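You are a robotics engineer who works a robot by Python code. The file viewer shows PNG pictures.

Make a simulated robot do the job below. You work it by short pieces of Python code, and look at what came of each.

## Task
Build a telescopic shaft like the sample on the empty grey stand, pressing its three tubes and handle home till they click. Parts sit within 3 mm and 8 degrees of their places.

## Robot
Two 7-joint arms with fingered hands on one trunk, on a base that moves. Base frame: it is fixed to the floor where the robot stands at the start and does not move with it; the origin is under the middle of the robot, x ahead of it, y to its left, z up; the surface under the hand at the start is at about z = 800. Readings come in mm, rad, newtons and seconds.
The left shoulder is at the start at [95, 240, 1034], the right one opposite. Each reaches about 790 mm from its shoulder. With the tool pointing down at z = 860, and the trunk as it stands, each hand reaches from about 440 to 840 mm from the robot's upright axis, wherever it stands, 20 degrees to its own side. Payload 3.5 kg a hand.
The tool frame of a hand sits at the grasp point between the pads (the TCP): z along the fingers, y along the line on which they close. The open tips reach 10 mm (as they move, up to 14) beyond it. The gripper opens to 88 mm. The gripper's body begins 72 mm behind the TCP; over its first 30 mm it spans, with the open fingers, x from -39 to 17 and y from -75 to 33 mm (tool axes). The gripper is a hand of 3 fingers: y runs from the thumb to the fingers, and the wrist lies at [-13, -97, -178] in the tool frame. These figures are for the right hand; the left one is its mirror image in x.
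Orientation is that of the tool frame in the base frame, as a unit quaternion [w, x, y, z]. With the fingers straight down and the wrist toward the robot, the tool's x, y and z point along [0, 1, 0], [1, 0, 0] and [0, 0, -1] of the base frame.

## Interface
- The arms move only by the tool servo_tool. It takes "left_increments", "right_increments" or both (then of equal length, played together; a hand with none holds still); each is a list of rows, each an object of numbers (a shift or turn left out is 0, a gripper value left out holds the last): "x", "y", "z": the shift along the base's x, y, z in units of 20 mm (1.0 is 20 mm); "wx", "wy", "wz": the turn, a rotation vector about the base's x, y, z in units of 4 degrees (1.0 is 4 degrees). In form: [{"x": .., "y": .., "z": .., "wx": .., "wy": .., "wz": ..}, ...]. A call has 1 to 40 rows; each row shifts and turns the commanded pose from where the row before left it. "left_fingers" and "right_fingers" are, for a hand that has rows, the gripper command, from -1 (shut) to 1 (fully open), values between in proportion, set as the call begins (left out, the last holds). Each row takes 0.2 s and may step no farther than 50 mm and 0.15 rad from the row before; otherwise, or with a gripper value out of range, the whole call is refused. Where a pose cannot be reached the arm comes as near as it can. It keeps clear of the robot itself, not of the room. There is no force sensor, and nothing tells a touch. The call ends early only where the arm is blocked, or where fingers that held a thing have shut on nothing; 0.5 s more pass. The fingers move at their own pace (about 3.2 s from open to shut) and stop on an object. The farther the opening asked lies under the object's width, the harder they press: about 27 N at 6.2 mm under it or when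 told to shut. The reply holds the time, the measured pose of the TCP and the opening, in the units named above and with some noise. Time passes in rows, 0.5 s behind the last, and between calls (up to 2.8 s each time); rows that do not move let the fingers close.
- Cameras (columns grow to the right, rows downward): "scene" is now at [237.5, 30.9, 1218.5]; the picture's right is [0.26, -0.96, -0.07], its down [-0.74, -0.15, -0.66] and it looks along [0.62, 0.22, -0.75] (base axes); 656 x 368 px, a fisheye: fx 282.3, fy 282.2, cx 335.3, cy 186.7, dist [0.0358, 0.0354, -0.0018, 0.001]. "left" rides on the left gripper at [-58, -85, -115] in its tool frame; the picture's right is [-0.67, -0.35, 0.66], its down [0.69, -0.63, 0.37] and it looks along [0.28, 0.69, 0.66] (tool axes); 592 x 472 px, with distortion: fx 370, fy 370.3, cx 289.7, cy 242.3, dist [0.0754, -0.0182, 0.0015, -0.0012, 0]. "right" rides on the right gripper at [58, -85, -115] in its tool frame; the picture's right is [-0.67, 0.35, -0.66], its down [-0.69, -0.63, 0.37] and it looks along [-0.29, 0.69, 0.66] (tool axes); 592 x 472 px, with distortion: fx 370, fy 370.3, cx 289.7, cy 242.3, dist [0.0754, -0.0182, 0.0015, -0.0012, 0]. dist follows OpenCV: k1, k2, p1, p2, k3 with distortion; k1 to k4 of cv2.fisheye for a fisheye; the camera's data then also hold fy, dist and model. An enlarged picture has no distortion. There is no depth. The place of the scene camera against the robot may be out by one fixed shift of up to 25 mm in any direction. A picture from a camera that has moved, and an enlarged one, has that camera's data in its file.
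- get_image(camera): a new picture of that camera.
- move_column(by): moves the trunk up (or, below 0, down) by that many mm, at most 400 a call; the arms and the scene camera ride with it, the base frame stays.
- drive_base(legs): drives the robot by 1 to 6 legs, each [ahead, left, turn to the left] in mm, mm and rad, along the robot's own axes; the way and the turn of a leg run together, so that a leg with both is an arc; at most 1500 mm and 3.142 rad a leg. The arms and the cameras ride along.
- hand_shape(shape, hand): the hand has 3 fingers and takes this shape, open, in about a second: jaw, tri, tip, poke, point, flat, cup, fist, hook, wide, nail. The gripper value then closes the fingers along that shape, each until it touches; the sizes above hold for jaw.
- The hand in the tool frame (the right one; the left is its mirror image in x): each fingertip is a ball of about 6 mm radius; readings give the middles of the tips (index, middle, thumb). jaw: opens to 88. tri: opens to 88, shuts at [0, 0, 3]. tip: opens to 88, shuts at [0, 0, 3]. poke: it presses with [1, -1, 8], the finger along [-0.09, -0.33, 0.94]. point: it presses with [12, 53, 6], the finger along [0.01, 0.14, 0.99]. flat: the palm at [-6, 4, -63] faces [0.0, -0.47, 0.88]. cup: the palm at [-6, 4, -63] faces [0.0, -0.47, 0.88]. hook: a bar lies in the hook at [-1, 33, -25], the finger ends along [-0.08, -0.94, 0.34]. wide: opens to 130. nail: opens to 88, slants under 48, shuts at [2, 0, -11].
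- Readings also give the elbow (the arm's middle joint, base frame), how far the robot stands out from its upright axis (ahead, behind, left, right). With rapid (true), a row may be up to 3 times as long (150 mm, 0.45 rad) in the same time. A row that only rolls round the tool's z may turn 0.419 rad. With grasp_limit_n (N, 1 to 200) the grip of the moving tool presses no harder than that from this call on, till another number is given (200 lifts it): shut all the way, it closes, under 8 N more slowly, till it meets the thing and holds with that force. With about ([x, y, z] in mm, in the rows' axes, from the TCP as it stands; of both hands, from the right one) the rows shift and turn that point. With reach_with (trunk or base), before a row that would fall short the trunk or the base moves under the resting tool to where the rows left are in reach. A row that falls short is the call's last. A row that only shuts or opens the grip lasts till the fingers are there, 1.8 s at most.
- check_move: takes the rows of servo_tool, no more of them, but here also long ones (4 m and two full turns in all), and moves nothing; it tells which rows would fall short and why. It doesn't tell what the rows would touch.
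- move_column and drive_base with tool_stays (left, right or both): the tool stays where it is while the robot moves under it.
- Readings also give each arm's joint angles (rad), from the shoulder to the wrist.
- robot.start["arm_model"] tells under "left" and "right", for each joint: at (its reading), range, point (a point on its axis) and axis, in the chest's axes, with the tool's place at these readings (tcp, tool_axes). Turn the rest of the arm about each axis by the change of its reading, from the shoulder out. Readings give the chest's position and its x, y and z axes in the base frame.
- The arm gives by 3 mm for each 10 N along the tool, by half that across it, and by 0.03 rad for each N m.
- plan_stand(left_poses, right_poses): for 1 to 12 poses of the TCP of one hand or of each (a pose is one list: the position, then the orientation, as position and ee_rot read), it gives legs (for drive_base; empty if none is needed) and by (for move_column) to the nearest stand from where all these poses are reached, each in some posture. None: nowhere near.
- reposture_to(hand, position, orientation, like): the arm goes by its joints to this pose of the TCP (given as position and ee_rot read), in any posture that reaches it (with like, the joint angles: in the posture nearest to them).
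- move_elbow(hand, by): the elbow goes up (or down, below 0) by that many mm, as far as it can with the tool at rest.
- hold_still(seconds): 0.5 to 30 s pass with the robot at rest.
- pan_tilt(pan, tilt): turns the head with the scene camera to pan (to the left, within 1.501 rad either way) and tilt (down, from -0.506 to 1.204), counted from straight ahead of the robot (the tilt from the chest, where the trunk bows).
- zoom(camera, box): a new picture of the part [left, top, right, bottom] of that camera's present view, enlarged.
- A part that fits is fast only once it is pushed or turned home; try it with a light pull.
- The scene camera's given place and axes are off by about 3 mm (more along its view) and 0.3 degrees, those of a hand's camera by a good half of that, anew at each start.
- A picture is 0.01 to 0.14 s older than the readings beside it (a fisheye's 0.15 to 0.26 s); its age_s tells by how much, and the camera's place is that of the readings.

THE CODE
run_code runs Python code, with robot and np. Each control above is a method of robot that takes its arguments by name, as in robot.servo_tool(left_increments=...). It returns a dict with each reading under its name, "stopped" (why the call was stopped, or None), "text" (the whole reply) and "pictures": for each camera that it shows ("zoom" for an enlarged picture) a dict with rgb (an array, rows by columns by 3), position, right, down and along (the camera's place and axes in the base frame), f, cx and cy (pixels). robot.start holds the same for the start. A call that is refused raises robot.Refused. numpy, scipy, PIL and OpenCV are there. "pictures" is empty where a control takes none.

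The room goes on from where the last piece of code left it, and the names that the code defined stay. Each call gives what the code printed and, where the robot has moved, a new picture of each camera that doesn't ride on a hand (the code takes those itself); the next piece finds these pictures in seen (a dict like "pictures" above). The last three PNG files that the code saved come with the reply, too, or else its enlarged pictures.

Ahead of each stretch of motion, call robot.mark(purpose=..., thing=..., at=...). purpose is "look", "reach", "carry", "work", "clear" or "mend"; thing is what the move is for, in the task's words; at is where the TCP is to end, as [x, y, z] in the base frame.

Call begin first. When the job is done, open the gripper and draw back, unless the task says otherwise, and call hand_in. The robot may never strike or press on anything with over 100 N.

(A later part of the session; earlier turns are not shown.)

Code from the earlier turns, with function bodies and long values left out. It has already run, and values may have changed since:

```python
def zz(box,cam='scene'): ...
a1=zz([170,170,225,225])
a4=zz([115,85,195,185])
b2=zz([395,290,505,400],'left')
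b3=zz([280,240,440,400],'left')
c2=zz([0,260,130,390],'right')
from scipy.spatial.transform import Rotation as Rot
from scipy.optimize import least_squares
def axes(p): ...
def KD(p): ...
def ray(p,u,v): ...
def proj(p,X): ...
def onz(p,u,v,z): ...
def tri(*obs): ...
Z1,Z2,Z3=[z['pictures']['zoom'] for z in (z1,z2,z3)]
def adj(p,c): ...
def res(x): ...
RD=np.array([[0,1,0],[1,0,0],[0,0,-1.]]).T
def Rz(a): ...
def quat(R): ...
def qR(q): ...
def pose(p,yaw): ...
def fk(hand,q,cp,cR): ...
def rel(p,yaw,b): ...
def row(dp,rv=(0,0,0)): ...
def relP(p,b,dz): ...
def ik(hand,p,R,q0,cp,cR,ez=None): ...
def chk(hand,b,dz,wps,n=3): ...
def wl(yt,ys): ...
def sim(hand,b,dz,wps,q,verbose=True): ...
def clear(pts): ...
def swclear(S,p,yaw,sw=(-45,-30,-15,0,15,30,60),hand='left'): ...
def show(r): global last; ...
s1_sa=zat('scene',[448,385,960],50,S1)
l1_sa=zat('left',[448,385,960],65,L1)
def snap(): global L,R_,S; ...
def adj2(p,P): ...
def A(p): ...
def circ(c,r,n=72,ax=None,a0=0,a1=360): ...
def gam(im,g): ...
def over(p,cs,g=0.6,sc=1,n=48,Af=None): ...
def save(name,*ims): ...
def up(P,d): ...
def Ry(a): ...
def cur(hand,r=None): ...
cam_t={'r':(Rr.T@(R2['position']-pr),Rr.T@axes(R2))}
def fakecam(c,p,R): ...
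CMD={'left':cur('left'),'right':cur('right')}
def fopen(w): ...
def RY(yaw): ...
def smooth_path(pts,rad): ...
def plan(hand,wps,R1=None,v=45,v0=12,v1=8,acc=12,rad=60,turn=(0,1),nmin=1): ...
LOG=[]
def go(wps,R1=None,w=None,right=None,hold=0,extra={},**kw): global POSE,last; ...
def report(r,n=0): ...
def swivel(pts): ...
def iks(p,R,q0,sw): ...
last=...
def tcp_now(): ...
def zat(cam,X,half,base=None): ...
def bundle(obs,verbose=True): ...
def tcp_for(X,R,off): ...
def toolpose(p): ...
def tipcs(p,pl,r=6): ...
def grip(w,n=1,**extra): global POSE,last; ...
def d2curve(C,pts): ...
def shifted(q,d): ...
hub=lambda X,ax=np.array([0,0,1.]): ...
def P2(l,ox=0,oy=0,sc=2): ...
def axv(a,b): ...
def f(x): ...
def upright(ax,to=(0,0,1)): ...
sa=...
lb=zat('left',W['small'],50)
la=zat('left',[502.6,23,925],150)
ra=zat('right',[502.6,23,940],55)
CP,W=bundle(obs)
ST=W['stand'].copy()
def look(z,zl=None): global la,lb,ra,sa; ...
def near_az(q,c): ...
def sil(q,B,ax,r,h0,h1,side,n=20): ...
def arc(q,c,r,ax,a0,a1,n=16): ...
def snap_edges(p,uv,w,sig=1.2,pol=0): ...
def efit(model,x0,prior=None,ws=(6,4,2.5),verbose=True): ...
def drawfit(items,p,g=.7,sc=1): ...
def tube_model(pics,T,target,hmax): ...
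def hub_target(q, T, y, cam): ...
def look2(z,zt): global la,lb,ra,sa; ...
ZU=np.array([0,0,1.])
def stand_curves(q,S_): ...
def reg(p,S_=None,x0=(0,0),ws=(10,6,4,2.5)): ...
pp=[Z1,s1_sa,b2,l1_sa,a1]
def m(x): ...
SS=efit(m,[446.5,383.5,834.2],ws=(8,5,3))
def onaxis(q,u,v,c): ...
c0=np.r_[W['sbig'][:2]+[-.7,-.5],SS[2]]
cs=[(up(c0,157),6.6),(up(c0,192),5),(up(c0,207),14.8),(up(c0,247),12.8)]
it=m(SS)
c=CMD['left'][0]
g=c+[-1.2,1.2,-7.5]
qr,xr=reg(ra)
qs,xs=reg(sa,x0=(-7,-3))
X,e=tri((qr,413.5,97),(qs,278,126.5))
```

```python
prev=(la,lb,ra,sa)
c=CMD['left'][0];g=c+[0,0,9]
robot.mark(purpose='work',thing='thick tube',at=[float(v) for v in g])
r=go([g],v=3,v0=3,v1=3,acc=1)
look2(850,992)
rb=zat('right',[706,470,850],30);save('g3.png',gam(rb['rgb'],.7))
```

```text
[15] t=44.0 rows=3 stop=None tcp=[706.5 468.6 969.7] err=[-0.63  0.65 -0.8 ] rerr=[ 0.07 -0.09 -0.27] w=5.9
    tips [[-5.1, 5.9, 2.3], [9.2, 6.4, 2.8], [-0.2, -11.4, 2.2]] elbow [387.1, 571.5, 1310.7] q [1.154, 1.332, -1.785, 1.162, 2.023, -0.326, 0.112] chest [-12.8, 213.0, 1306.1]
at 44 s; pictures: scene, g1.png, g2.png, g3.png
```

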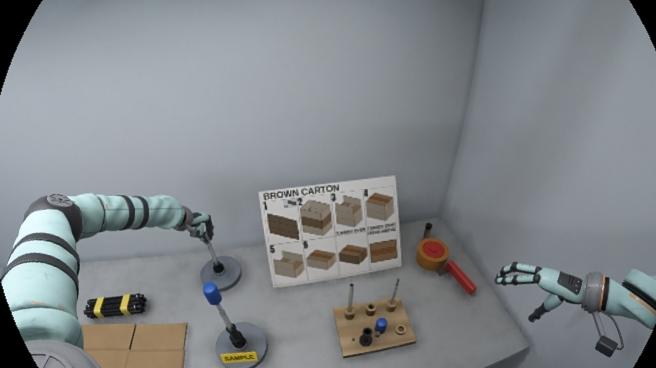

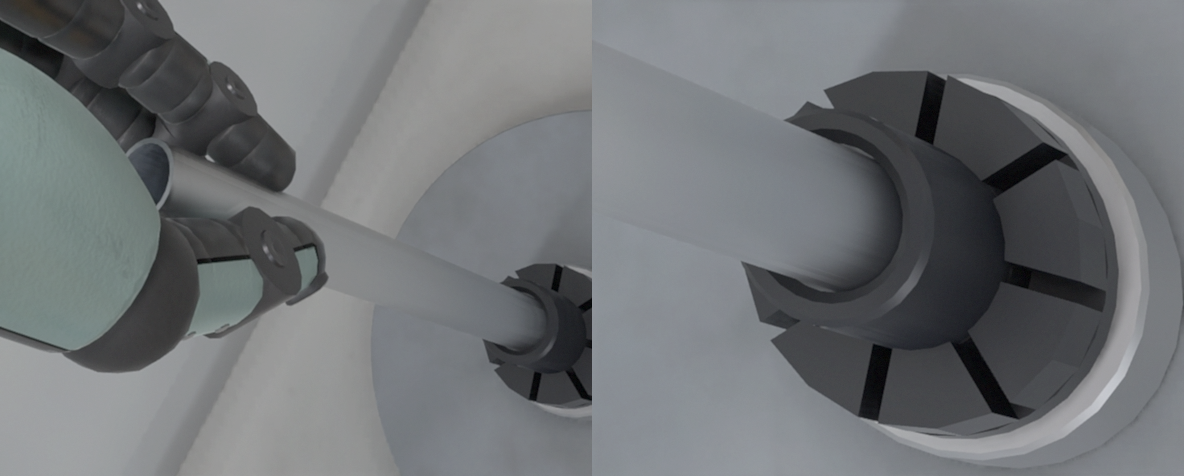

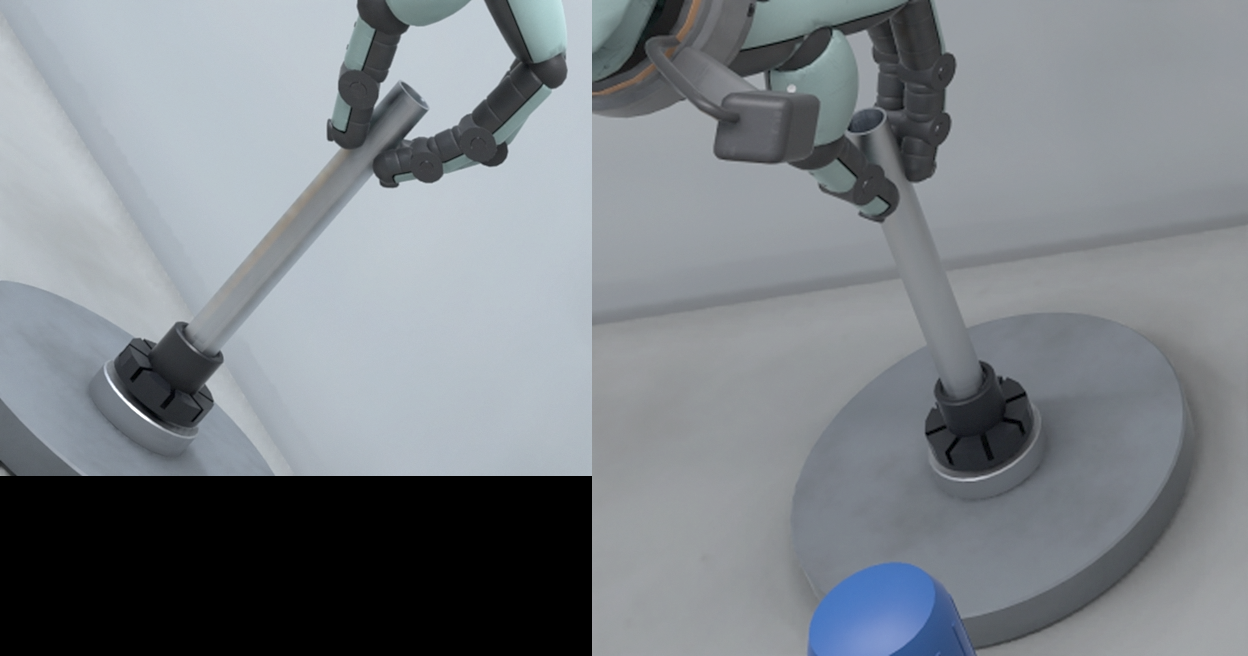

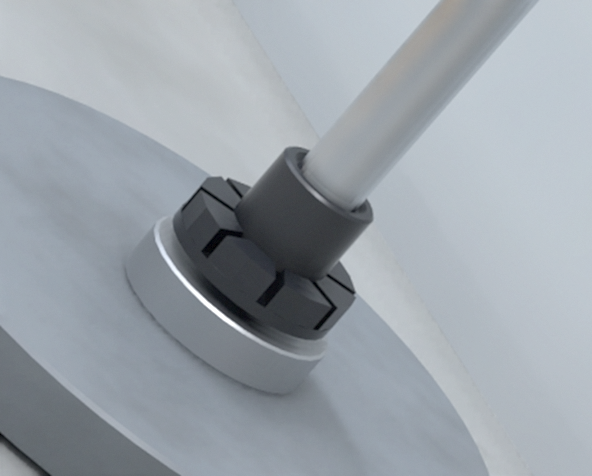

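```python
c=CMD['left'][0];g=c+[0,-0.3,-3.8]
robot.mark(purpose='work',thing='thick tube',at=[float(v) for v in g])
r=go([g],v=3,v0=3,v1=3,acc=1)
robot.mark(purpose='clear',thing='thick tube',at=[707,468,1080])
r=grip(30,grasp_limit_n=7)
def RL(yaw,lean): return Rz(yaw)@Rot.from_euler('x',-lean,degrees=True).as_matrix()@RD
RR=RL(10,30);print(RR@[13,-97,-178])
g=tcp_for([417.6,54.8,854],RR,[2,-0.7,3]);c=CMD['left'][0]
wps=[[c[0],c[1],1100],[g[0]+25,g[1],1100],[g[0],g[1],960],g]
kw=dict(rad=[90,130,40],turn=(0.12,0.8),v=42,v0=8,v1=5,acc=7)
lp=plan('left',wps,RR,**kw);t=robot.check_move(left_increments=lp[0])['text'];print(len(lp[0]),t)
def preview(rows,sws=(10,25)):
    for sw in sws:
        p,R=CMD['left'];q=np.array(last['left_joint angles']);out=[]
        for w_ in rows:
            p=p+20*np.array([w_['x'],w_['y'],w_['z']]);R=Rot.from_rotvec(np.radians(4*np.array([w_['wx'],w_['wy'],w_['wz']]))).as_matrix()@R
            q,e,pts=iks(p,R,q,sw);out.append(round(clear(pts)))
        print(sw,out,q,round(e,1),pts[3].round())
cp2=np.array(last['chest position']);cR2=np.array(last['chest axes']).T
print([round(swivel(fk('left',l[2]['left_joint angles'],cp2,cR2)[2])) for l in LOG])
preview(lp[0])
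look2(850,992)
```

```text
[16] t=44.7 rows=2 stop=None tcp=[707.4 468.2 967.6] err=[0.27 0.55 0.9 ] rerr=[ 0.07 -0.09 -0.2 ] w=5.9
    tips [[-5.1, 5.9, 2.3], [9.2, 6.4, 2.8], [-0.2, -11.4, 2.2]] elbow [390.6, 571.0, 1310.5] q [1.145, 1.326, -1.782, 1.157, 2.025, -0.323, 0.106] chest [-12.7, 213.0, 1306.1]
[17] t=46.2 rows=1 stop=None tcp=[707.4 468.2 967.6] err=[0.27 0.55 0.9 ] rerr=[ 0.07 -0.09 -0.2 ] w=29.5
    tips [[-4.3, 21.0, 2.5], [8.8, 21.3, 3.2], [0.7, -22.1, 2.8]] elbow [390.6, 571.0, 1310.5] q [1.147, 1.326, -1.782, 1.157, 2.025, -0.323, 0.106] chest [-12.8, 213.0, 1306.1]
[-112.94   81.89  147.65]
24 every row is in reach
left fingertips at the last pose, as now bent (base frame): [[440.0, 53.0, 857.0], [437.0, 65.0, 850.0], [396.0, 50.0, 854.0]]
[22, 18, 18, 18, 32, 21, 21, 27, 27, 38, 39, 39, 39, 39, 39]
10 [206, 215, 228, 243, 251, 242, 223, 206, 195, 191, 194, 200, 207, 214, 216, 211, 153, 118, 101, 92, 88, 87, 87, 87] [ 0.88  0.48 -1.59  1.63  0.46 -1.48  3.  ] 9.6 [ 375.  386. 1132.]
25 [211, 220, 234, 248, 255, 244, 223, 206, 195, 192, 197, 209, 224, 238, 249, 222, 162, 123, 105, 94, 89, 88, 87, 87] [ 0.89  0.48 -1.6   1.63  0.48 -1.47  3.  ] 16.8 [ 377.  385. 1136.]
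at 46 s; pictures: scene, g1.png, g2.png
```

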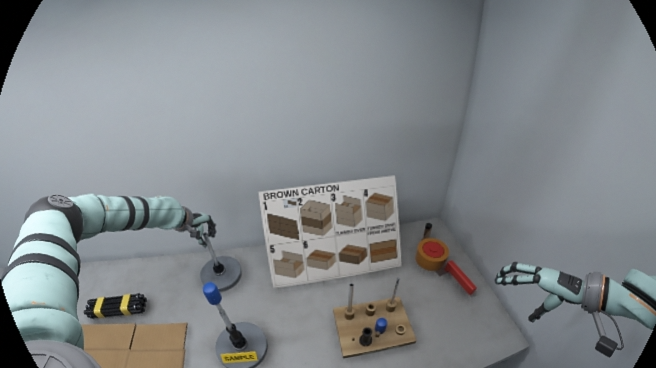

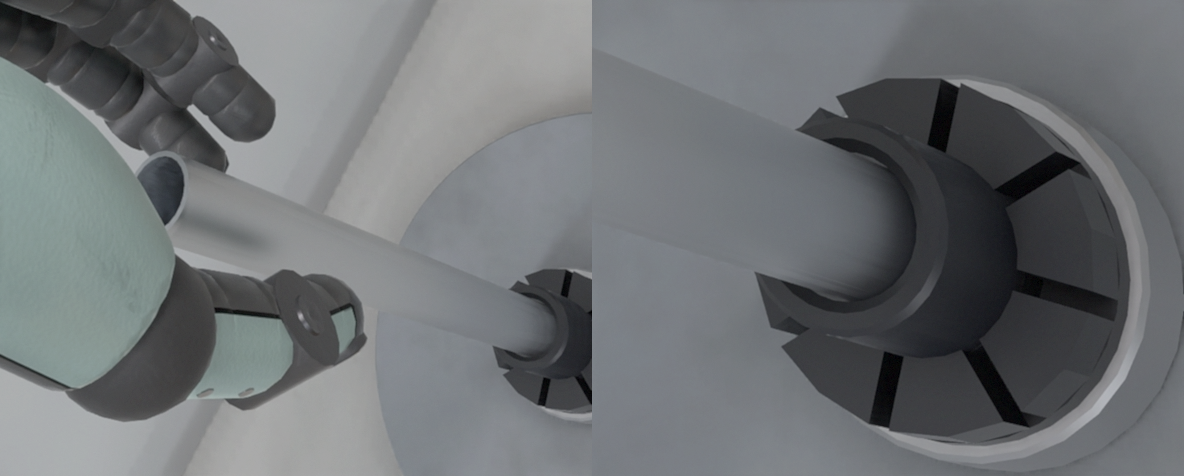

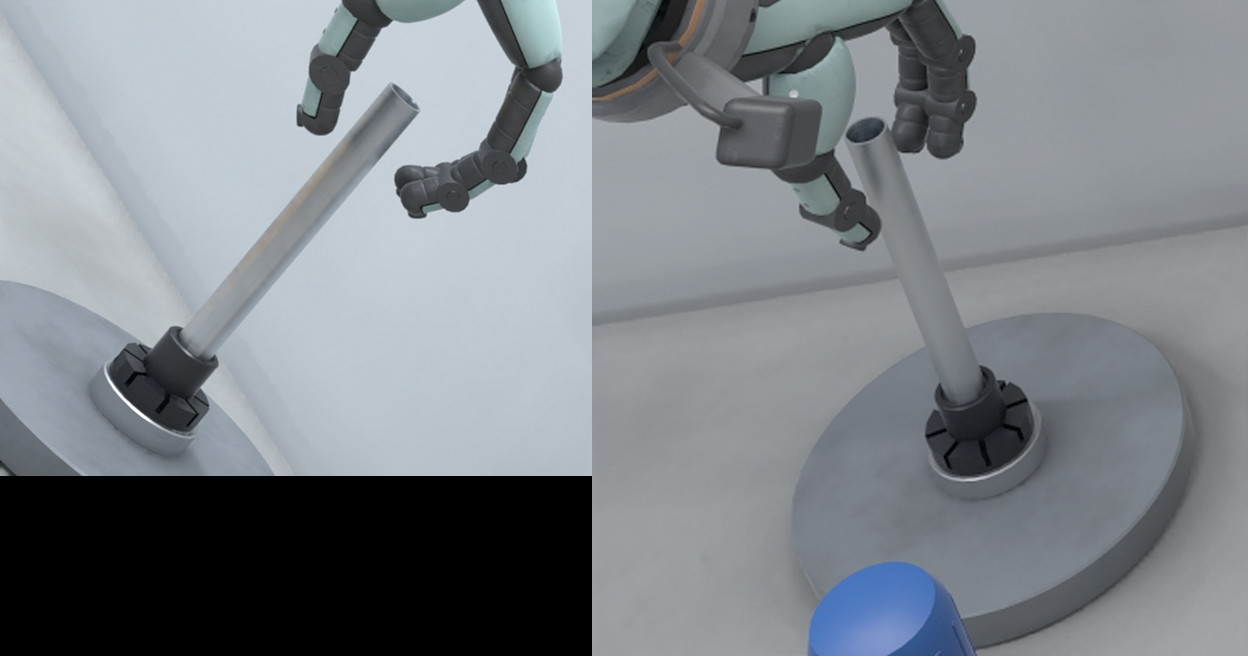

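```python
qr,xr=reg(ra);qs,xs=reg(sa,x0=(-7,-3));X,e=tri((qr,405.5,96.5),(qs,274,130),(A(la),162,190));print('top',X-ST,e)
for lean in (28,-36):
  for yaw in (-45,-30,-15,0):
    RR=RL(yaw,lean);o=[]
    for P,q0 in (([417.6,54.8,854],[1.36,0.32,-1.99,1.54,0.99,-1.33,2.3]),([706,470,893],[0.9,1.1,-1.5,0.9,2.0,-0.4,0])):
        g=tcp_for(P,RR,[2,-0.7,3])
        for sw in (10,25):
            q,e,pts=iks(g,RR,np.array(q0),sw);o.append(f'sw{sw} c{clear(pts):.0f} e{e:.0f} {q[4:]}')
    print(lean,yaw,' | '.join(o))
```

```text
top [ -0.22  -0.06 157.15] [0.36, 0.58, 0.23]
28 -45 sw10 c68 e0 [ 0.43 -0.34  1.77] | sw25 c91 e0 [-0.05 -0.31  2.44] | sw10 c151 e50 [ 2.82 -1.28 -0.81] | sw25 c151 e50 [ 2.86 -1.28 -0.82]
28 -30 sw10 c77 e0 [ 0.21 -0.66  2.36] | sw25 c101 e0 [ 0.08 -0.66  2.72] | sw10 c150 e28 [ 2.82 -1.15 -0.7 ] | sw25 c150 e28 [ 2.86 -1.15 -0.71]
28 -15 sw10 c89 e0 [ 0.29 -0.99  2.73] | sw25 c118 e0 [ 0.28 -0.99  2.99] | sw10 c147 e6 [ 2.8  -1.   -0.58] | sw25 c156 e9 [ 2.86 -0.95 -0.57]
28 0 sw10 c98 e1 [ 0.46 -1.31  3.  ] | sw25 c101 e9 [ 0.47 -1.29  3.  ] | sw10 c185 e0 [ 2.45 -0.51 -0.19] | sw25 c187 e0 [ 2.86 -0.45 -0.41]
-36 -45 sw10 c171 e0 [ 0.91 -1.72  1.91] | sw25 c211 e0 [ 1.04 -1.62  2.02] | sw10 c130 e0 [ 0.48 -0.48  0.52] | sw25 c131 e0 [ 0.32 -0.43  0.9 ]
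-36 -30 sw10 c198 e0 [ 1.14 -1.84  2.05] | sw25 c231 e0 [ 1.28 -1.71  2.12] | sw10 c108 e0 [ 0.49 -0.78  0.89] | sw25 c110 e0 [ 0.48 -0.73  1.12]
-36 -15 sw10 c226 e0 [ 1.35 -1.91  2.15] | sw25 c250 e0 [ 1.51 -1.78  2.17] | sw10 c92 e0 [ 0.62 -1.04  1.13] | sw25 c96 e0 [ 0.7  -0.97  1.29]
-36 0 sw10 c261 e0 [ 1.51 -1.95  2.18] | sw25 c273 e0 [ 1.71 -1.85  2.17] | sw10 c81 e0 [ 0.79 -1.23  1.3 ] | sw25 c88 e0 [ 0.92 -1.15  1.41]
at 46 s; pictures: none, as the robot has not moved
```

```python
RR=RL(12,-35)
g=tcp_for([417.6,54.8,855],RR,[2,-0.7,3]);c=CMD['left'][0]
wps=[[c[0],c[1],1085],[g[0]+15,g[1]+20,1085],[g[0],g[1],950],g]
kw=dict(rad=[80,110,40],turn=(0.15,0.8),v=42,v0=8,v1=5,acc=7)
lp=plan('left',wps,RR,**kw);t=robot.check_move(left_increments=lp[0])['text'];print(len(lp[0]),t)
preview(lp[0])
def trace(rows):
    p,R=CMD['left']
    for w_ in rows:
        p=p+20*np.array([w_['x'],w_['y'],w_['z']]);R=Rot.from_rotvec(np.radians(4*np.array([w_['wx'],w_['wy'],w_['wz']]))).as_matrix()@R
        print(p.round(),'cam',(p+R@cam_t['l'][0]).round(),'wrist',(p+R@[13,-97,-178]).round())
trace(lp[0])
```

```text
23 left hand would fall short: row 22, 23 (row 22: the arm would meet the robot's body; short by 5.0 mm and 0.0 rad; the last pose is in reach with the trunk moved by -100.0 mm; with reach_with the robot looks for a place from which the rows are in reach)
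left fingertips at the last pose, as now bent (base frame): [[440.0, 54.0, 851.0], [437.0, 65.0, 859.0], [397.0, 49.0, 854.0]]
10 [206, 215, 228, 241, 240, 220, 204, 198, 200, 208, 217, 226, 235, 241, 248, 254, 254, 253, 256, 263, 275, 302, 303] [ 1.11 -0.36 -1.55  0.2   1.31 -1.92  2.08] 2.7 [ 241.  169. 1160.]
25 [211, 221, 234, 246, 244, 222, 205, 202, 210, 225, 243, 261, 278, 291, 294, 293, 286, 279, 276, 277, 284, 303, 303] [ 1.11 -0.36 -1.55  0.2   1.31 -1.91  2.08] 2.7 [ 241.  169. 1160.]
[707. 468. 979.] cam [ 607.  444. 1095.] wrist [ 620.  513. 1157.]
[707. 468. 997.] cam [ 607.  444. 1114.] wrist [ 620.  513. 1175.]
[ 706.  467. 1023.] cam [ 606.  443. 1139.] wrist [ 620.  512. 1201.]
[ 701.  458. 1054.] cam [ 601.  435. 1170.] wrist [ 614.  504. 1232.]
[ 684.  434. 1078.] cam [ 584.  407. 1194.] wrist [ 596.  476. 1257.]
[ 661.  400. 1085.] cam [ 562.  363. 1199.] wrist [ 571.  429. 1265.]
[ 637.  366. 1085.] cam [ 540.  319. 1196.] wrist [ 546.  381. 1266.]
[ 614.  332. 1085.] cam [ 518.  275. 1193.] wrist [ 521.  334. 1266.]
[ 590.  298. 1085.] cam [ 497.  231. 1190.] wrist [ 497.  286. 1265.]
[ 566.  263. 1085.] cam [ 476.  187. 1186.] wrist [ 474.  239. 1264.]
[ 543.  229. 1085.] cam [ 456.  144. 1181.] wrist [ 451.  191. 1262.]
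[ 519.  195. 1085.] cam [ 436.  101. 1177.] wrist [ 429.  144. 1260.]
[ 495.  161. 1085.] cam [ 416.   59. 1171.] wrist [ 407.   97. 1256.]
[ 472.  127. 1082.] cam [ 397.   17. 1162.] wrist [ 386.   50. 1249.]
[ 449.   94. 1070.] cam [ 379.  -23. 1144.] wrist [ 366.    5. 1232.]
[ 432.   69. 1042.] cam [ 367.  -54. 1110.] wrist [ 353.  -31. 1200.]
[ 425.   59. 1002.] cam [ 364.  -69. 1065.] wrist [ 349.  -50. 1156.]
[421.  54. 962.] cam [ 360.  -74. 1025.] wrist [ 345.  -55. 1115.]
[419.  52. 927.] cam [359. -77. 990.] wrist [ 343.  -58. 1081.]
[419.  52. 899.] cam [359. -77. 962.] wrist [ 343.  -58. 1053.]
[419.  52. 878.] cam [359. -77. 941.] wrist [ 343.  -58. 1031.]
[419.  52. 864.] cam [359. -77. 927.] wrist [ 343.  -58. 1017.]
[419.  52. 856.] cam [359. -77. 919.] wrist [ 343.  -58. 1010.]
at 46 s; pictures: scene
```

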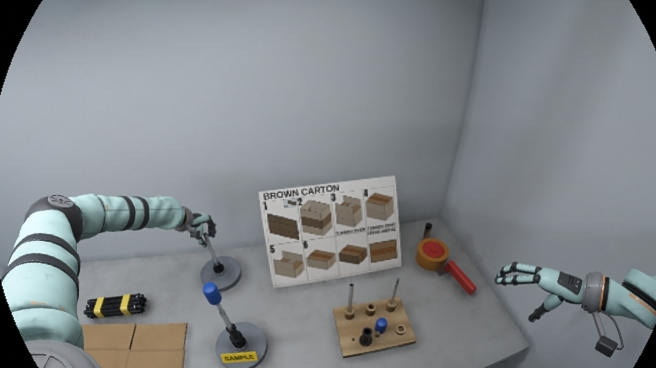

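```python
RR=RL(2,-34)
g=tcp_for([417.6,54.8,857],RR,[2,-0.7,3]);c=CMD['left'][0]
wps=[[c[0],c[1],1075],[g[0]+15,g[1]+30,1065],[g[0],g[1],950],g]
kw=dict(rad=[75,110,40],turn=(0.15,0.86),v=42,v0=8,v1=5,acc=7)
lp=plan('left',wps,RR,**kw);t=robot.check_move(left_increments=lp[0]+[row([0,0,-5])])['text'];print(len(lp[0]),t)
preview(lp[0],(20,))
if t.startswith('every'):
    robot.mark(purpose='reach',thing='black runner sleeve',at=[float(v) for v in g])
    r=go(wps,RR,w=42,hold=1,**kw);snap()
    la=zat('left',[417.6,54.8,850],130);ra=zat('right',[425,45,860],70)
    save('g1.png',gam(la['rgb'],.6),gam(ra['rgb'],.6))
```

```text
23 every row is in reach
left fingertips at the last pose, as now bent (base frame): [[439.0, 50.0, 847.0], [439.0, 62.0, 855.0], [396.0, 53.0, 850.0]]
20 [209, 218, 231, 241, 236, 212, 193, 185, 189, 201, 215, 231, 246, 259, 268, 269, 265, 261, 258, 257, 258, 261, 263] [ 1.26 -0.17 -1.95  0.69  1.66 -1.89  2.24] 0.0 [ 300.  190. 1182.]
[18] t=51.7 rows=24 stop=None tcp=[418.6  52.9 858.2] err=[ 0.18  1.41 -0.17] rerr=[ 0.15 -0.15 -0.1 ] w=40.5
    tips [[-4.3, 26.9, 3.1], [9.4, 26.2, 3.0], [-0.3, -26.1, 2.9]] elbow [304.0, 200.5, 1176.9] q [1.223, -0.138, -1.857, 0.731, 1.587, -1.951, 2.272] chest [-14.4, 211.2, 1306.3]
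at 52 s; pictures: scene, h.png, g1.png
```

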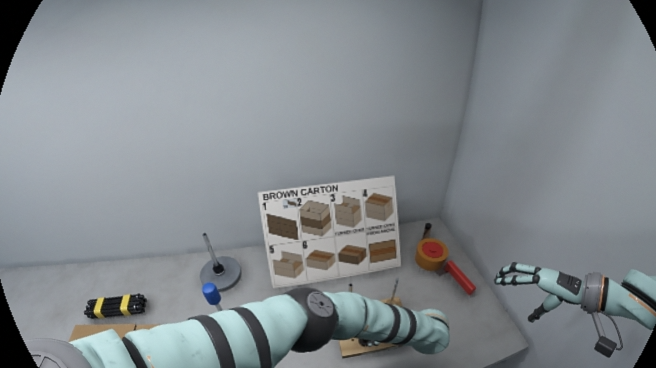

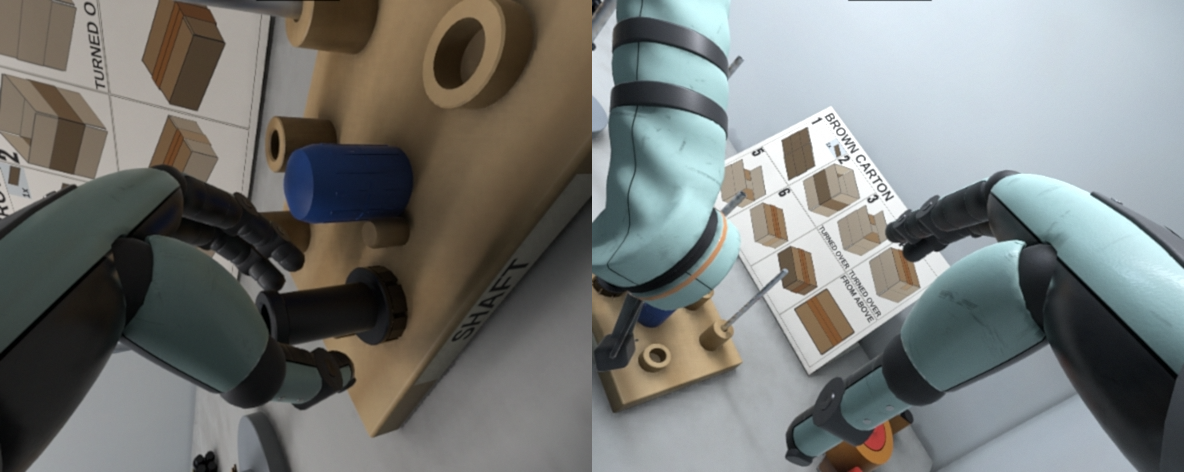

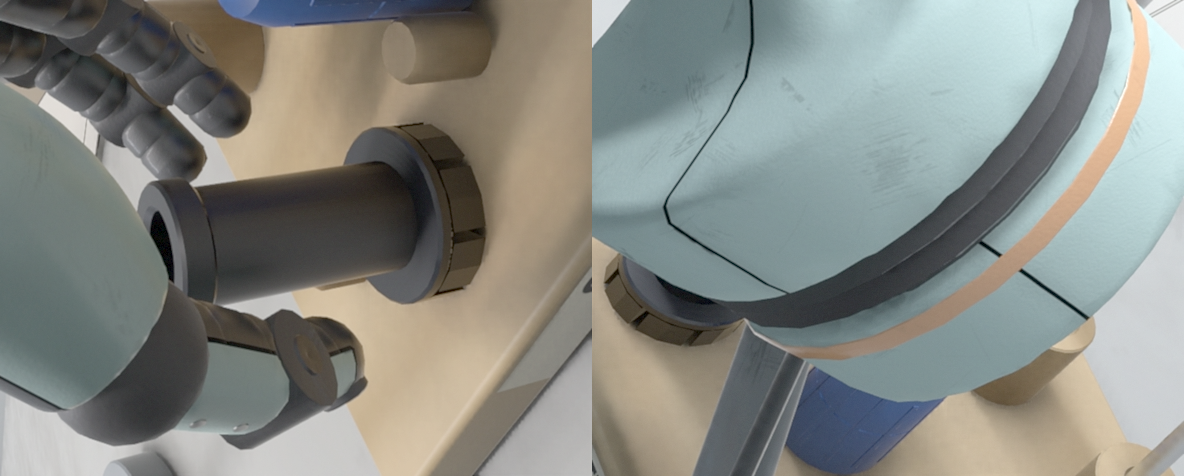

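```python
def runner_cs(h,ax=ZU): return [(h-.3*ax,12.8,ax),(h-4*ax,12.8,ax),(h-45*ax,10.5,ax),(h-45.3*ax,17,ax),(h-54*ax,17,ax)]
h=W['runner'];t,R=toolpose(la)
sa=zat('scene',[417,55,850],28)
save('g1.png',over(la,runner_cs(h)+tipcs(la,la)),over(sa,runner_cs(h)))
print(t,R.T@(np.r_[h[:2],857]-t))
lh=zat('left',up(W['handle'],-20),80);h=W['handle'];l18_handle=lh
save('g2.png',over(lh,[(h,12.8),(up(h,-10),15.3),(up(h,-41),14.8)]))
```

```text
[420.32  52.16 857.74] [ 1.84 -2.71  2.13]
at 52 s; pictures: g1.png, g2.png
```

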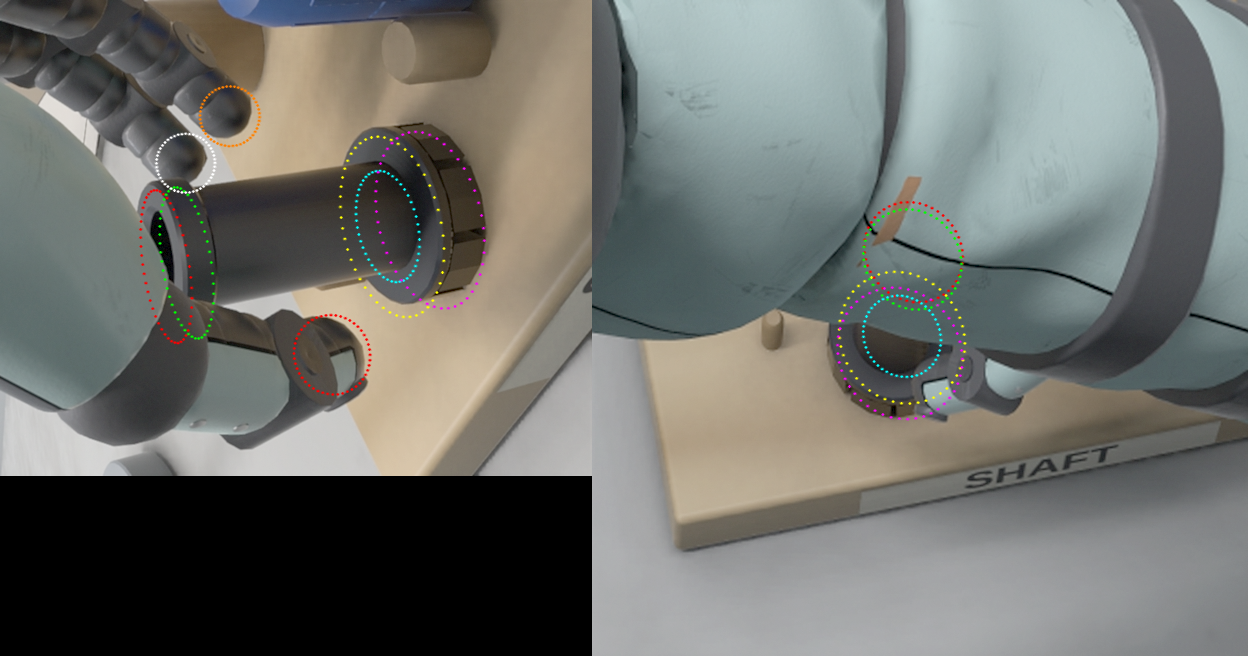

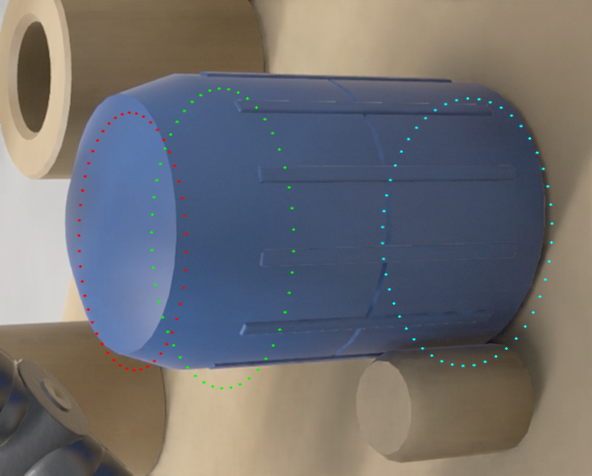

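```python
robot.mark(purpose='reach',thing='black runner sleeve',at=[float(v) for v in CMD['left'][0]])
r=grip(0,grasp_limit_n=7)
la=zat('left',[417.6,54.8,850],130);sa=zat('scene',[417,55,850],28)
save('g1.png',over(la,runner_cs(W['runner']+[1.7,0,0])),gam(sa['rgb'],.6))
RS=RL(-50,-34)
g=tcp_for([706,469.8,991.3+9+35.5],RS,[2,-1,3]);c=CMD['left'][0]
wps=[[c[0],c[1],1050],[520,200,1085],[g[0],g[1],1085],g]
kw=dict(rad=[90,80,40],turn=(0.12,0.9),v=42,v0=7,v1=6,acc=7)
lp=plan('left',wps,RS,**kw);t=robot.check_move(left_increments=lp[0]+[row([0,0,-47])]*3)['text'];print(len(lp[0]),t)
preview(lp[0]+[row([0,0,-47])]*3,(10,30));trace(lp[0])
```

```text
[19] t=53.6 rows=1 stop=None tcp=[418.6  52.9 858.2] err=[ 0.18  1.41 -0.17] rerr=[-0.02 -0.13 -0.18] w=16.1
    tips [[-4.7, 13.9, 3.6], [9.4, 12.8, 3.1], [0.3, -14.7, 2.0]] elbow [304.0, 200.5, 1176.9] q [1.223, -0.138, -1.857, 0.731, 1.588, -1.951, 2.272] chest [-14.4, 211.1, 1306.3]
22 every row is in reach
left fingertips at the last pose, as now bent (base frame): [[710.0, 456.0, 890.0], [719.0, 463.0, 898.0], [696.0, 479.0, 894.0]]
10 [249, 244, 240, 240, 242, 243, 239, 232, 224, 216, 208, 197, 186, 174, 166, 166, 178, 197, 208, 204, 196, 191, 168, 152, 142] [ 0.55  1.13 -0.97  1.18  0.69 -0.37  0.22] 0.0 [ 348.  586. 1196.]
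30 [273, 272, 275, 281, 290, 298, 302, 299, 285, 268, 248, 226, 203, 181, 167, 166, 178, 197, 208, 205, 197, 192, 170, 154, 143] [ 0.8   1.2  -1.47  1.19  0.27 -0.27  0.89] 0.0 [ 374.  573. 1237.]
[418.  51. 869.] cam [337. -63. 934.] wrist [ 325.  -41. 1024.]
[418.  51. 886.] cam [337. -63. 951.] wrist [ 325.  -41. 1041.]
[418.  51. 909.] cam [337. -63. 974.] wrist [ 325.  -41. 1064.]
[418.  51. 939.] cam [ 337.  -63. 1004.] wrist [ 325.  -41. 1094.]
[419.  52. 975.] cam [ 331.  -58. 1040.] wrist [ 320.  -35. 1130.]
[ 424.   60. 1014.] cam [ 330.  -44. 1078.] wrist [ 320.  -20. 1169.]
[ 439.   81. 1045.] cam [ 337.  -17. 1110.] wrist [ 329.    8. 1200.]
[ 459.  110. 1063.] cam [ 351.   20. 1128.] wrist [ 345.   45. 1218.]
[ 481.  143. 1071.] cam [ 367.   59. 1136.] wrist [ 363.   85. 1226.]
[ 503.  176. 1078.] cam [ 384.  100. 1143.] wrist [ 382.  126. 1233.]
[ 526.  209. 1082.] cam [ 402.  141. 1147.] wrist [ 401.  167. 1237.]
[ 549.  242. 1084.] cam [ 421.  182. 1149.] wrist [ 422.  208. 1239.]
[ 572.  275. 1085.] cam [ 440.  224. 1150.] wrist [ 443.  250. 1240.]
[ 594.  308. 1085.] cam [ 460.  266. 1150.] wrist [ 464.  292. 1240.]
[ 617.  341. 1085.] cam [ 480.  308. 1150.] wrist [ 486.  333. 1240.]
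[ 640.  374. 1085.] cam [ 501.  351. 1150.] wrist [ 509.  375. 1240.]
[ 663.  407. 1085.] cam [ 522.  392. 1150.] wrist [ 532.  416. 1240.]
[ 682.  435. 1085.] cam [ 541.  428. 1150.] wrist [ 552.  452. 1240.]
[ 697.  456. 1078.] cam [ 556.  450. 1142.] wrist [ 566.  473. 1232.]
[ 703.  465. 1060.] cam [ 562.  459. 1125.] wrist [ 573.  483. 1215.]
[ 704.  467. 1045.] cam [ 563.  461. 1110.] wrist [ 574.  484. 1200.]
[ 704.  467. 1037.] cam [ 563.  461. 1102.] wrist [ 574.  484. 1192.]
at 54 s; pictures: scene, g1.png
```

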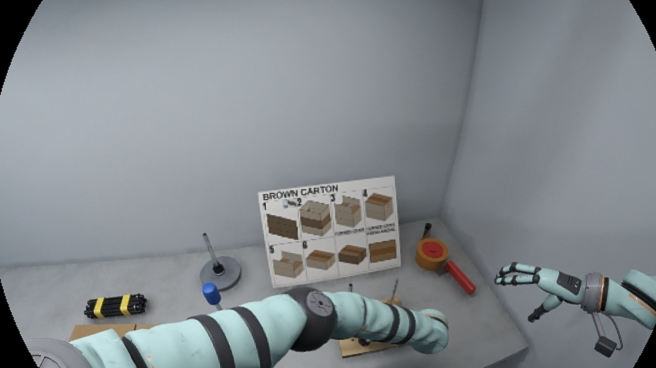

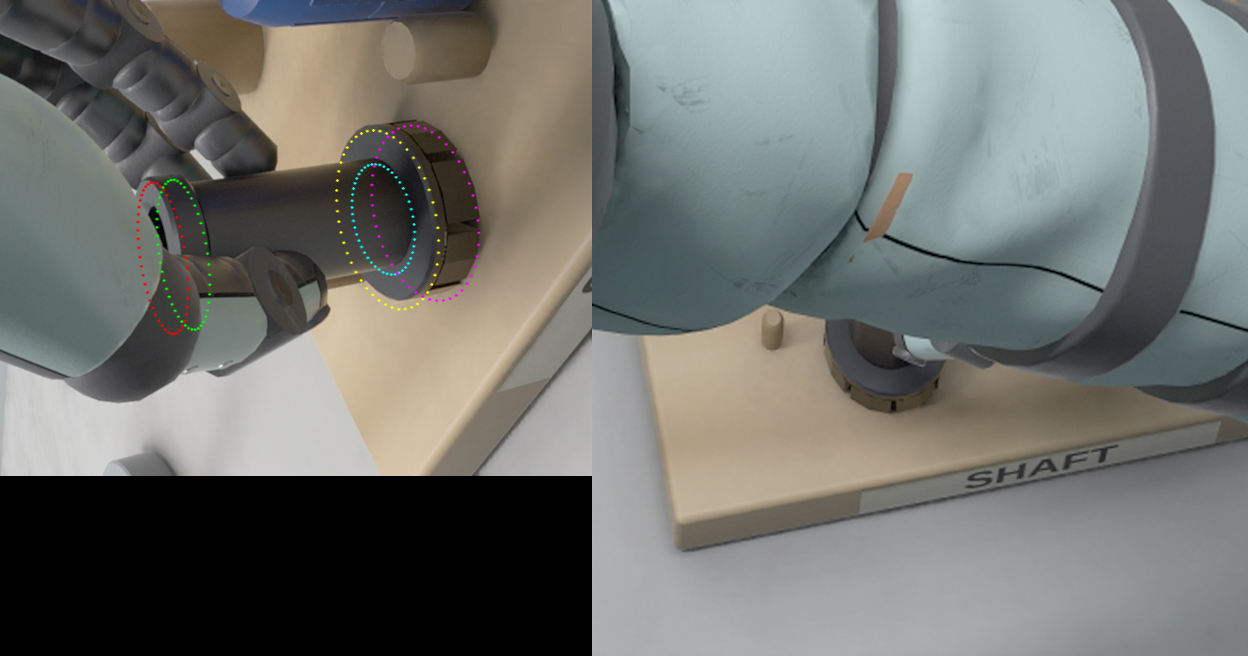

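```python
robot.mark(purpose='carry',thing='black runner sleeve',at=[float(g[0]),float(g[1]),898])
r=go(wps,RS,hold=1,**kw);snap()
la=zat('left',[706,470,1015],130);ra=zat('right',[706,470,1010],42);sa=zat('scene',[706,470,1000],24)
save('g1.png',gam(la['rgb'],.6),gam(ra['rgb'],.7));save('g2.png',gam(sa['rgb'],.6))
```

```text
[20] t=59.1 rows=23 stop=None tcp=[ 704.2  468.5 1037.3] err=[0.11 1.61 0.13] rerr=[-0.04 -0.3   0.06] w=13.8
    tips [[-4.7, 13.9, 3.6], [9.4, 12.8, 3.1], [-0.2, -16.0, 2.9]] elbow [356.1, 613.6, 1335.3] q [1.052, 1.517, -1.504, 1.548, 0.887, -0.45, 0.454] chest [-14.7, 213.5, 1305.4]
at 59 s; pictures: scene, h.png, g1.png, g2.png
```

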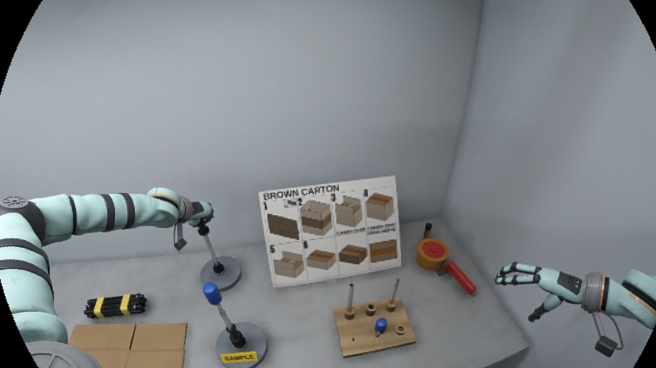

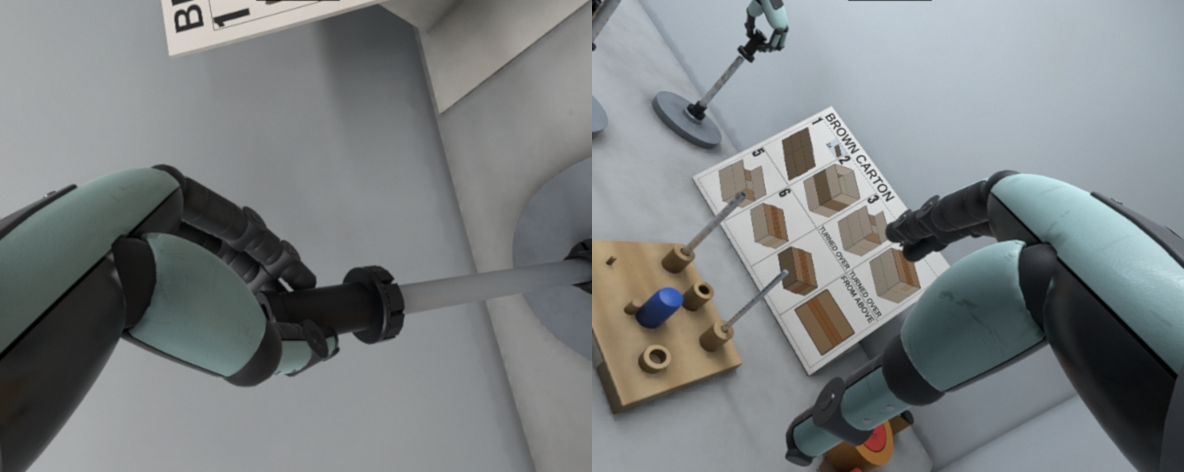

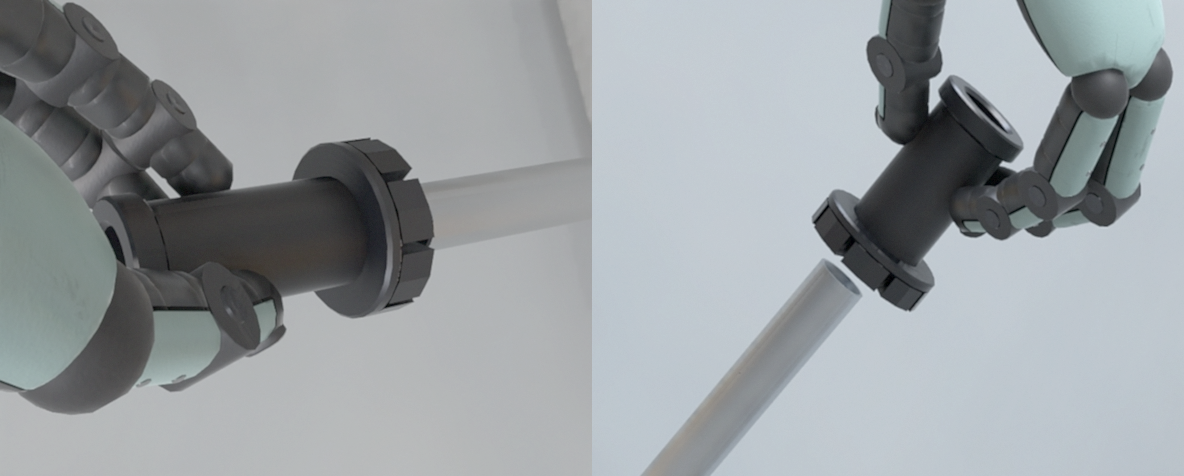

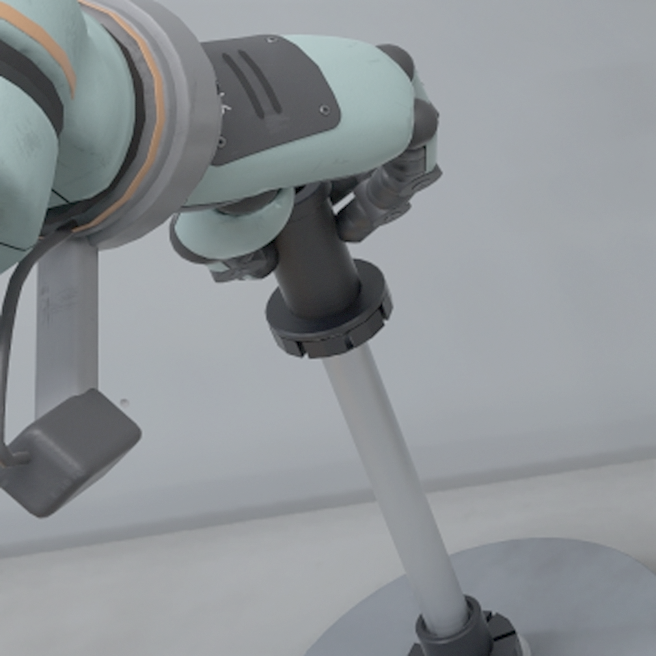

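```python
T=ST+[-0.2,0,157.1]
pics=[la,ra,sa];Aq=[A(p) for p in pics]
sr=(np.array([842-592,277])-proj(Aq[1],T)[0])*2000/ra['f'];print(sr)
def m(x):
    B=x[:3];ax=axv(x[3]/100,x[4]/100);tx=axv(x[11]/100,x[12]/100);out=[]
    for i,(p,q) in enumerate(zip(pics,Aq)):
        q=shifted(q,x[5+2*i:7+2*i]*q['f']/2000)
        cs=[sil(q,T,tx,x[13],-90,-14 if i!=1 else -2,sd) for sd in(1,-1)]
        hh={0:((20,42),(19,24)),1:((15,26),(15,26)),2:((22,30),(22,30))}[i]
        cs+=[sil(q,B,ax,x[14],*hh[k],sd,8) for k,sd in enumerate((1,-1))]
        cs+=[arc(q,B+9*ax,x[15],ax,95,135,8),arc(q,B+9*ax,x[15],ax,-135,-95,8)]
        if i==1: cs+=[arc(q,T,x[13],tx,100,260),arc(q,B+54*ax,12.6,ax,100,260)]
        out+=[(p,proj(q,c)) for c in cs]
    return out
sh0=[np.array([-5.,0]),sr,np.array([-8.,-4])]
F,e=tri(*[(shifted(q,s_*q['f']/2000),*uv) for q,uv,s_ in zip(Aq,((341,229),(883-592,237),(327,297)),sh0)]);print(F-T,e)
x0=np.r_[up(F,-9),0,0,np.ravel(sh0),0,0,6.7,10.4,16.8]
pri=lambda x:np.r_[(x[5:11]-x0[5:11])/15,(x[11:]-x0[11:])/[1,1,.1,.2,.2]]
x=efit(m,x0,prior=pri,ws=(12,8,5,3,2.5))
print('B-T',x[:3]-T,'tilt',np.degrees(x[3:5]/100),'tube tilt',np.degrees(x[11:13]/100),x[5:11],x[13:])
it=m(x);save('g1.png',drawfit(it,la),drawfit(it,ra));save('g2.png',drawfit(it,sa))
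```

```text
[-3.5  -6.66]
[ 0.77 -0.24 15.52] [1.81, 1.19, 0.81]
n 193 median res 0.2 [11, 9, 8, 8, 8, 8, 15, 19, 8, 8, 8, 8, 9, 4, 19, 20, 2, 3, 1, 6]
B-T [ 1.75 -0.65  5.17] tilt [-1.32 -0.3 ] tube tilt [0.26 0.26] [ -5.11   3.16   0.78 -11.71 -12.06 -10.25] [ 6.76 10.4  16.8 ]
at 59 s; pictures: g1.png, g2.png
```

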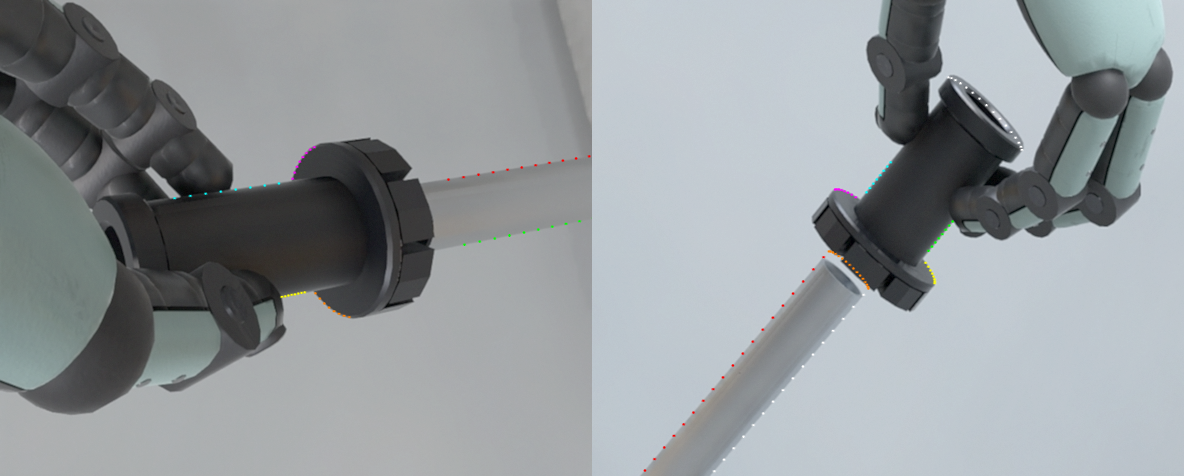

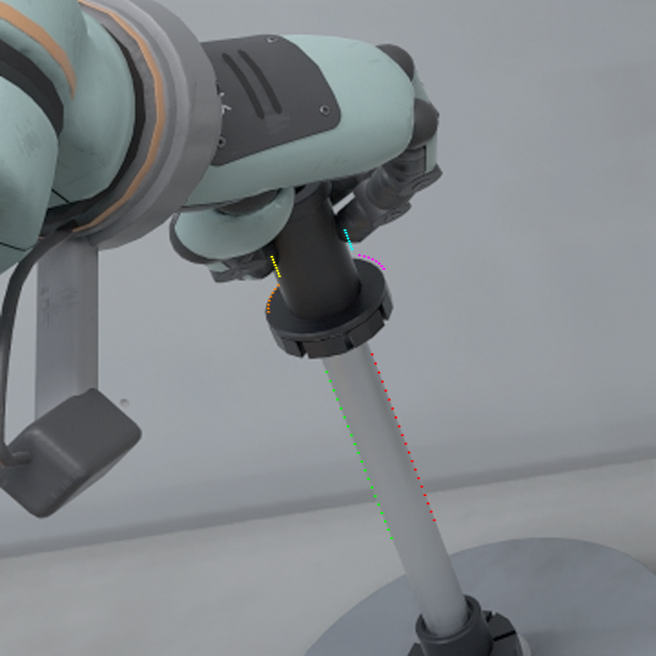

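```python
def Q_(x,i): return shifted(Aq[i],x[5+2*i:7+2*i]*Aq[i]['f']/2000)
def pri(x):
    ax=axv(x[3]/100,x[4]/100);F=x[:3]+9*ax
    return np.r_[(x[5:11]-x0[5:11])/15,(x[11:]-x0[11:])/[1,1,.1,.2,.2],3*(proj(Q_(x,1),T)[0]-[250,277]),
       2*(proj(Q_(x,2),F)[0]-[326,297]),(proj(Q_(x,1),x[:3]+54*ax)[0]-[392,111])]
x1=least_squares(lambda x:np.r_[pri(x),proj(Q_(x,0),x[:3]+9*axv(x[3]/100,x[4]/100))[0]-[339,229],x[3:5]/3],x0).x
x=efit(m,x1,prior=pri,ws=(6,5,4,3,2.5))
print('B-T',x[:3]-T,'tilt',np.degrees(x[3:5]/100),'tube tilt',np.degrees(x[11:13]/100),x[5:11],x[13:])
it=m(x);save('g1.png',drawfit(it,la),drawfit(it,ra));save('g2.png',drawfit(it,sa,sc=2)[300:1100,300:1100])
```

```text
n 206 median res 0.23 [10, 8, 8, 8, 8, 8, 15, 18, 1, 0, 8, 0, 16, 14, 19, 19, 8, 5, 8, 8]
B-T [-0.34 -0.8   9.19] tilt [-0.48 -0.28] tube tilt [0.39 0.42] [24.52 -1.66 -3.86 -6.17 -9.71 -3.34] [ 6.73 10.25 16.71]
at 59 s; pictures: g1.png, g2.png
```

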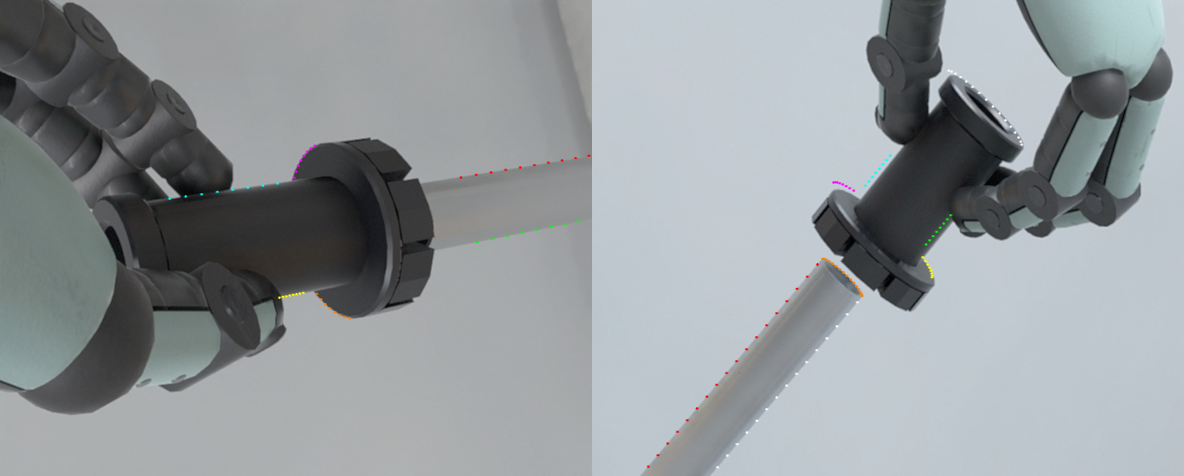

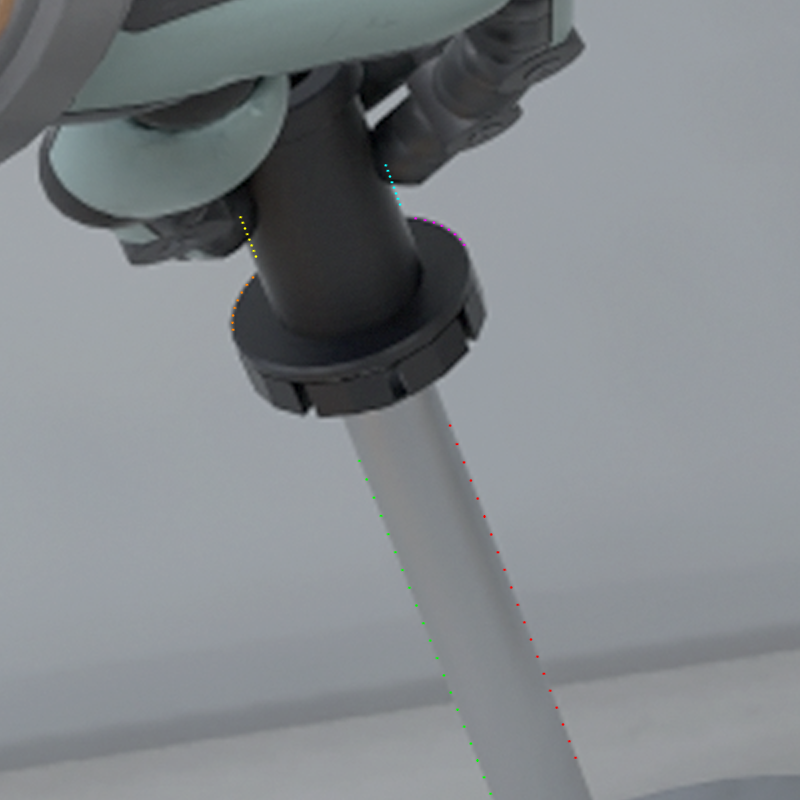

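```python
x1=x.copy();x1[:3]=T+[1.6,-.5,8];x1[3]=-2;x1[5:7]=[18,0]
x=efit(m,x1,prior=pri,ws=(7,5,4,3,2.5))
print('B-T',x[:3]-T,'tilt',np.degrees(x[3:5]/100),'tube tilt',np.degrees(x[11:13]/100),x[5:11],x[13:])
it=m(x);save('g1.png',drawfit(it,la),drawfit(it,ra));save('g2.png',drawfit(it,sa,sc=2)[300:1100,300:1100])
h=W['runner'];save('g3.png',over(c2,[(h,8.8),(up(h,-1.2),7.6)],.4))
```

```text
n 204 median res 0.11 [9, 8, 8, 8, 8, 8, 15, 18, 8, 8, 8, 8, 16, 6, 19, 20, 2, 2, 8, 0]
B-T [ 1.69 -0.75  8.22] tilt [-1.32 -0.19] tube tilt [0.41 0.43] [21.59 -0.98 -3.81 -6.2  -8.71 -0.88] [ 6.74 10.37 16.44]
at 59 s; pictures: g1.png, g2.png, g3.png
```

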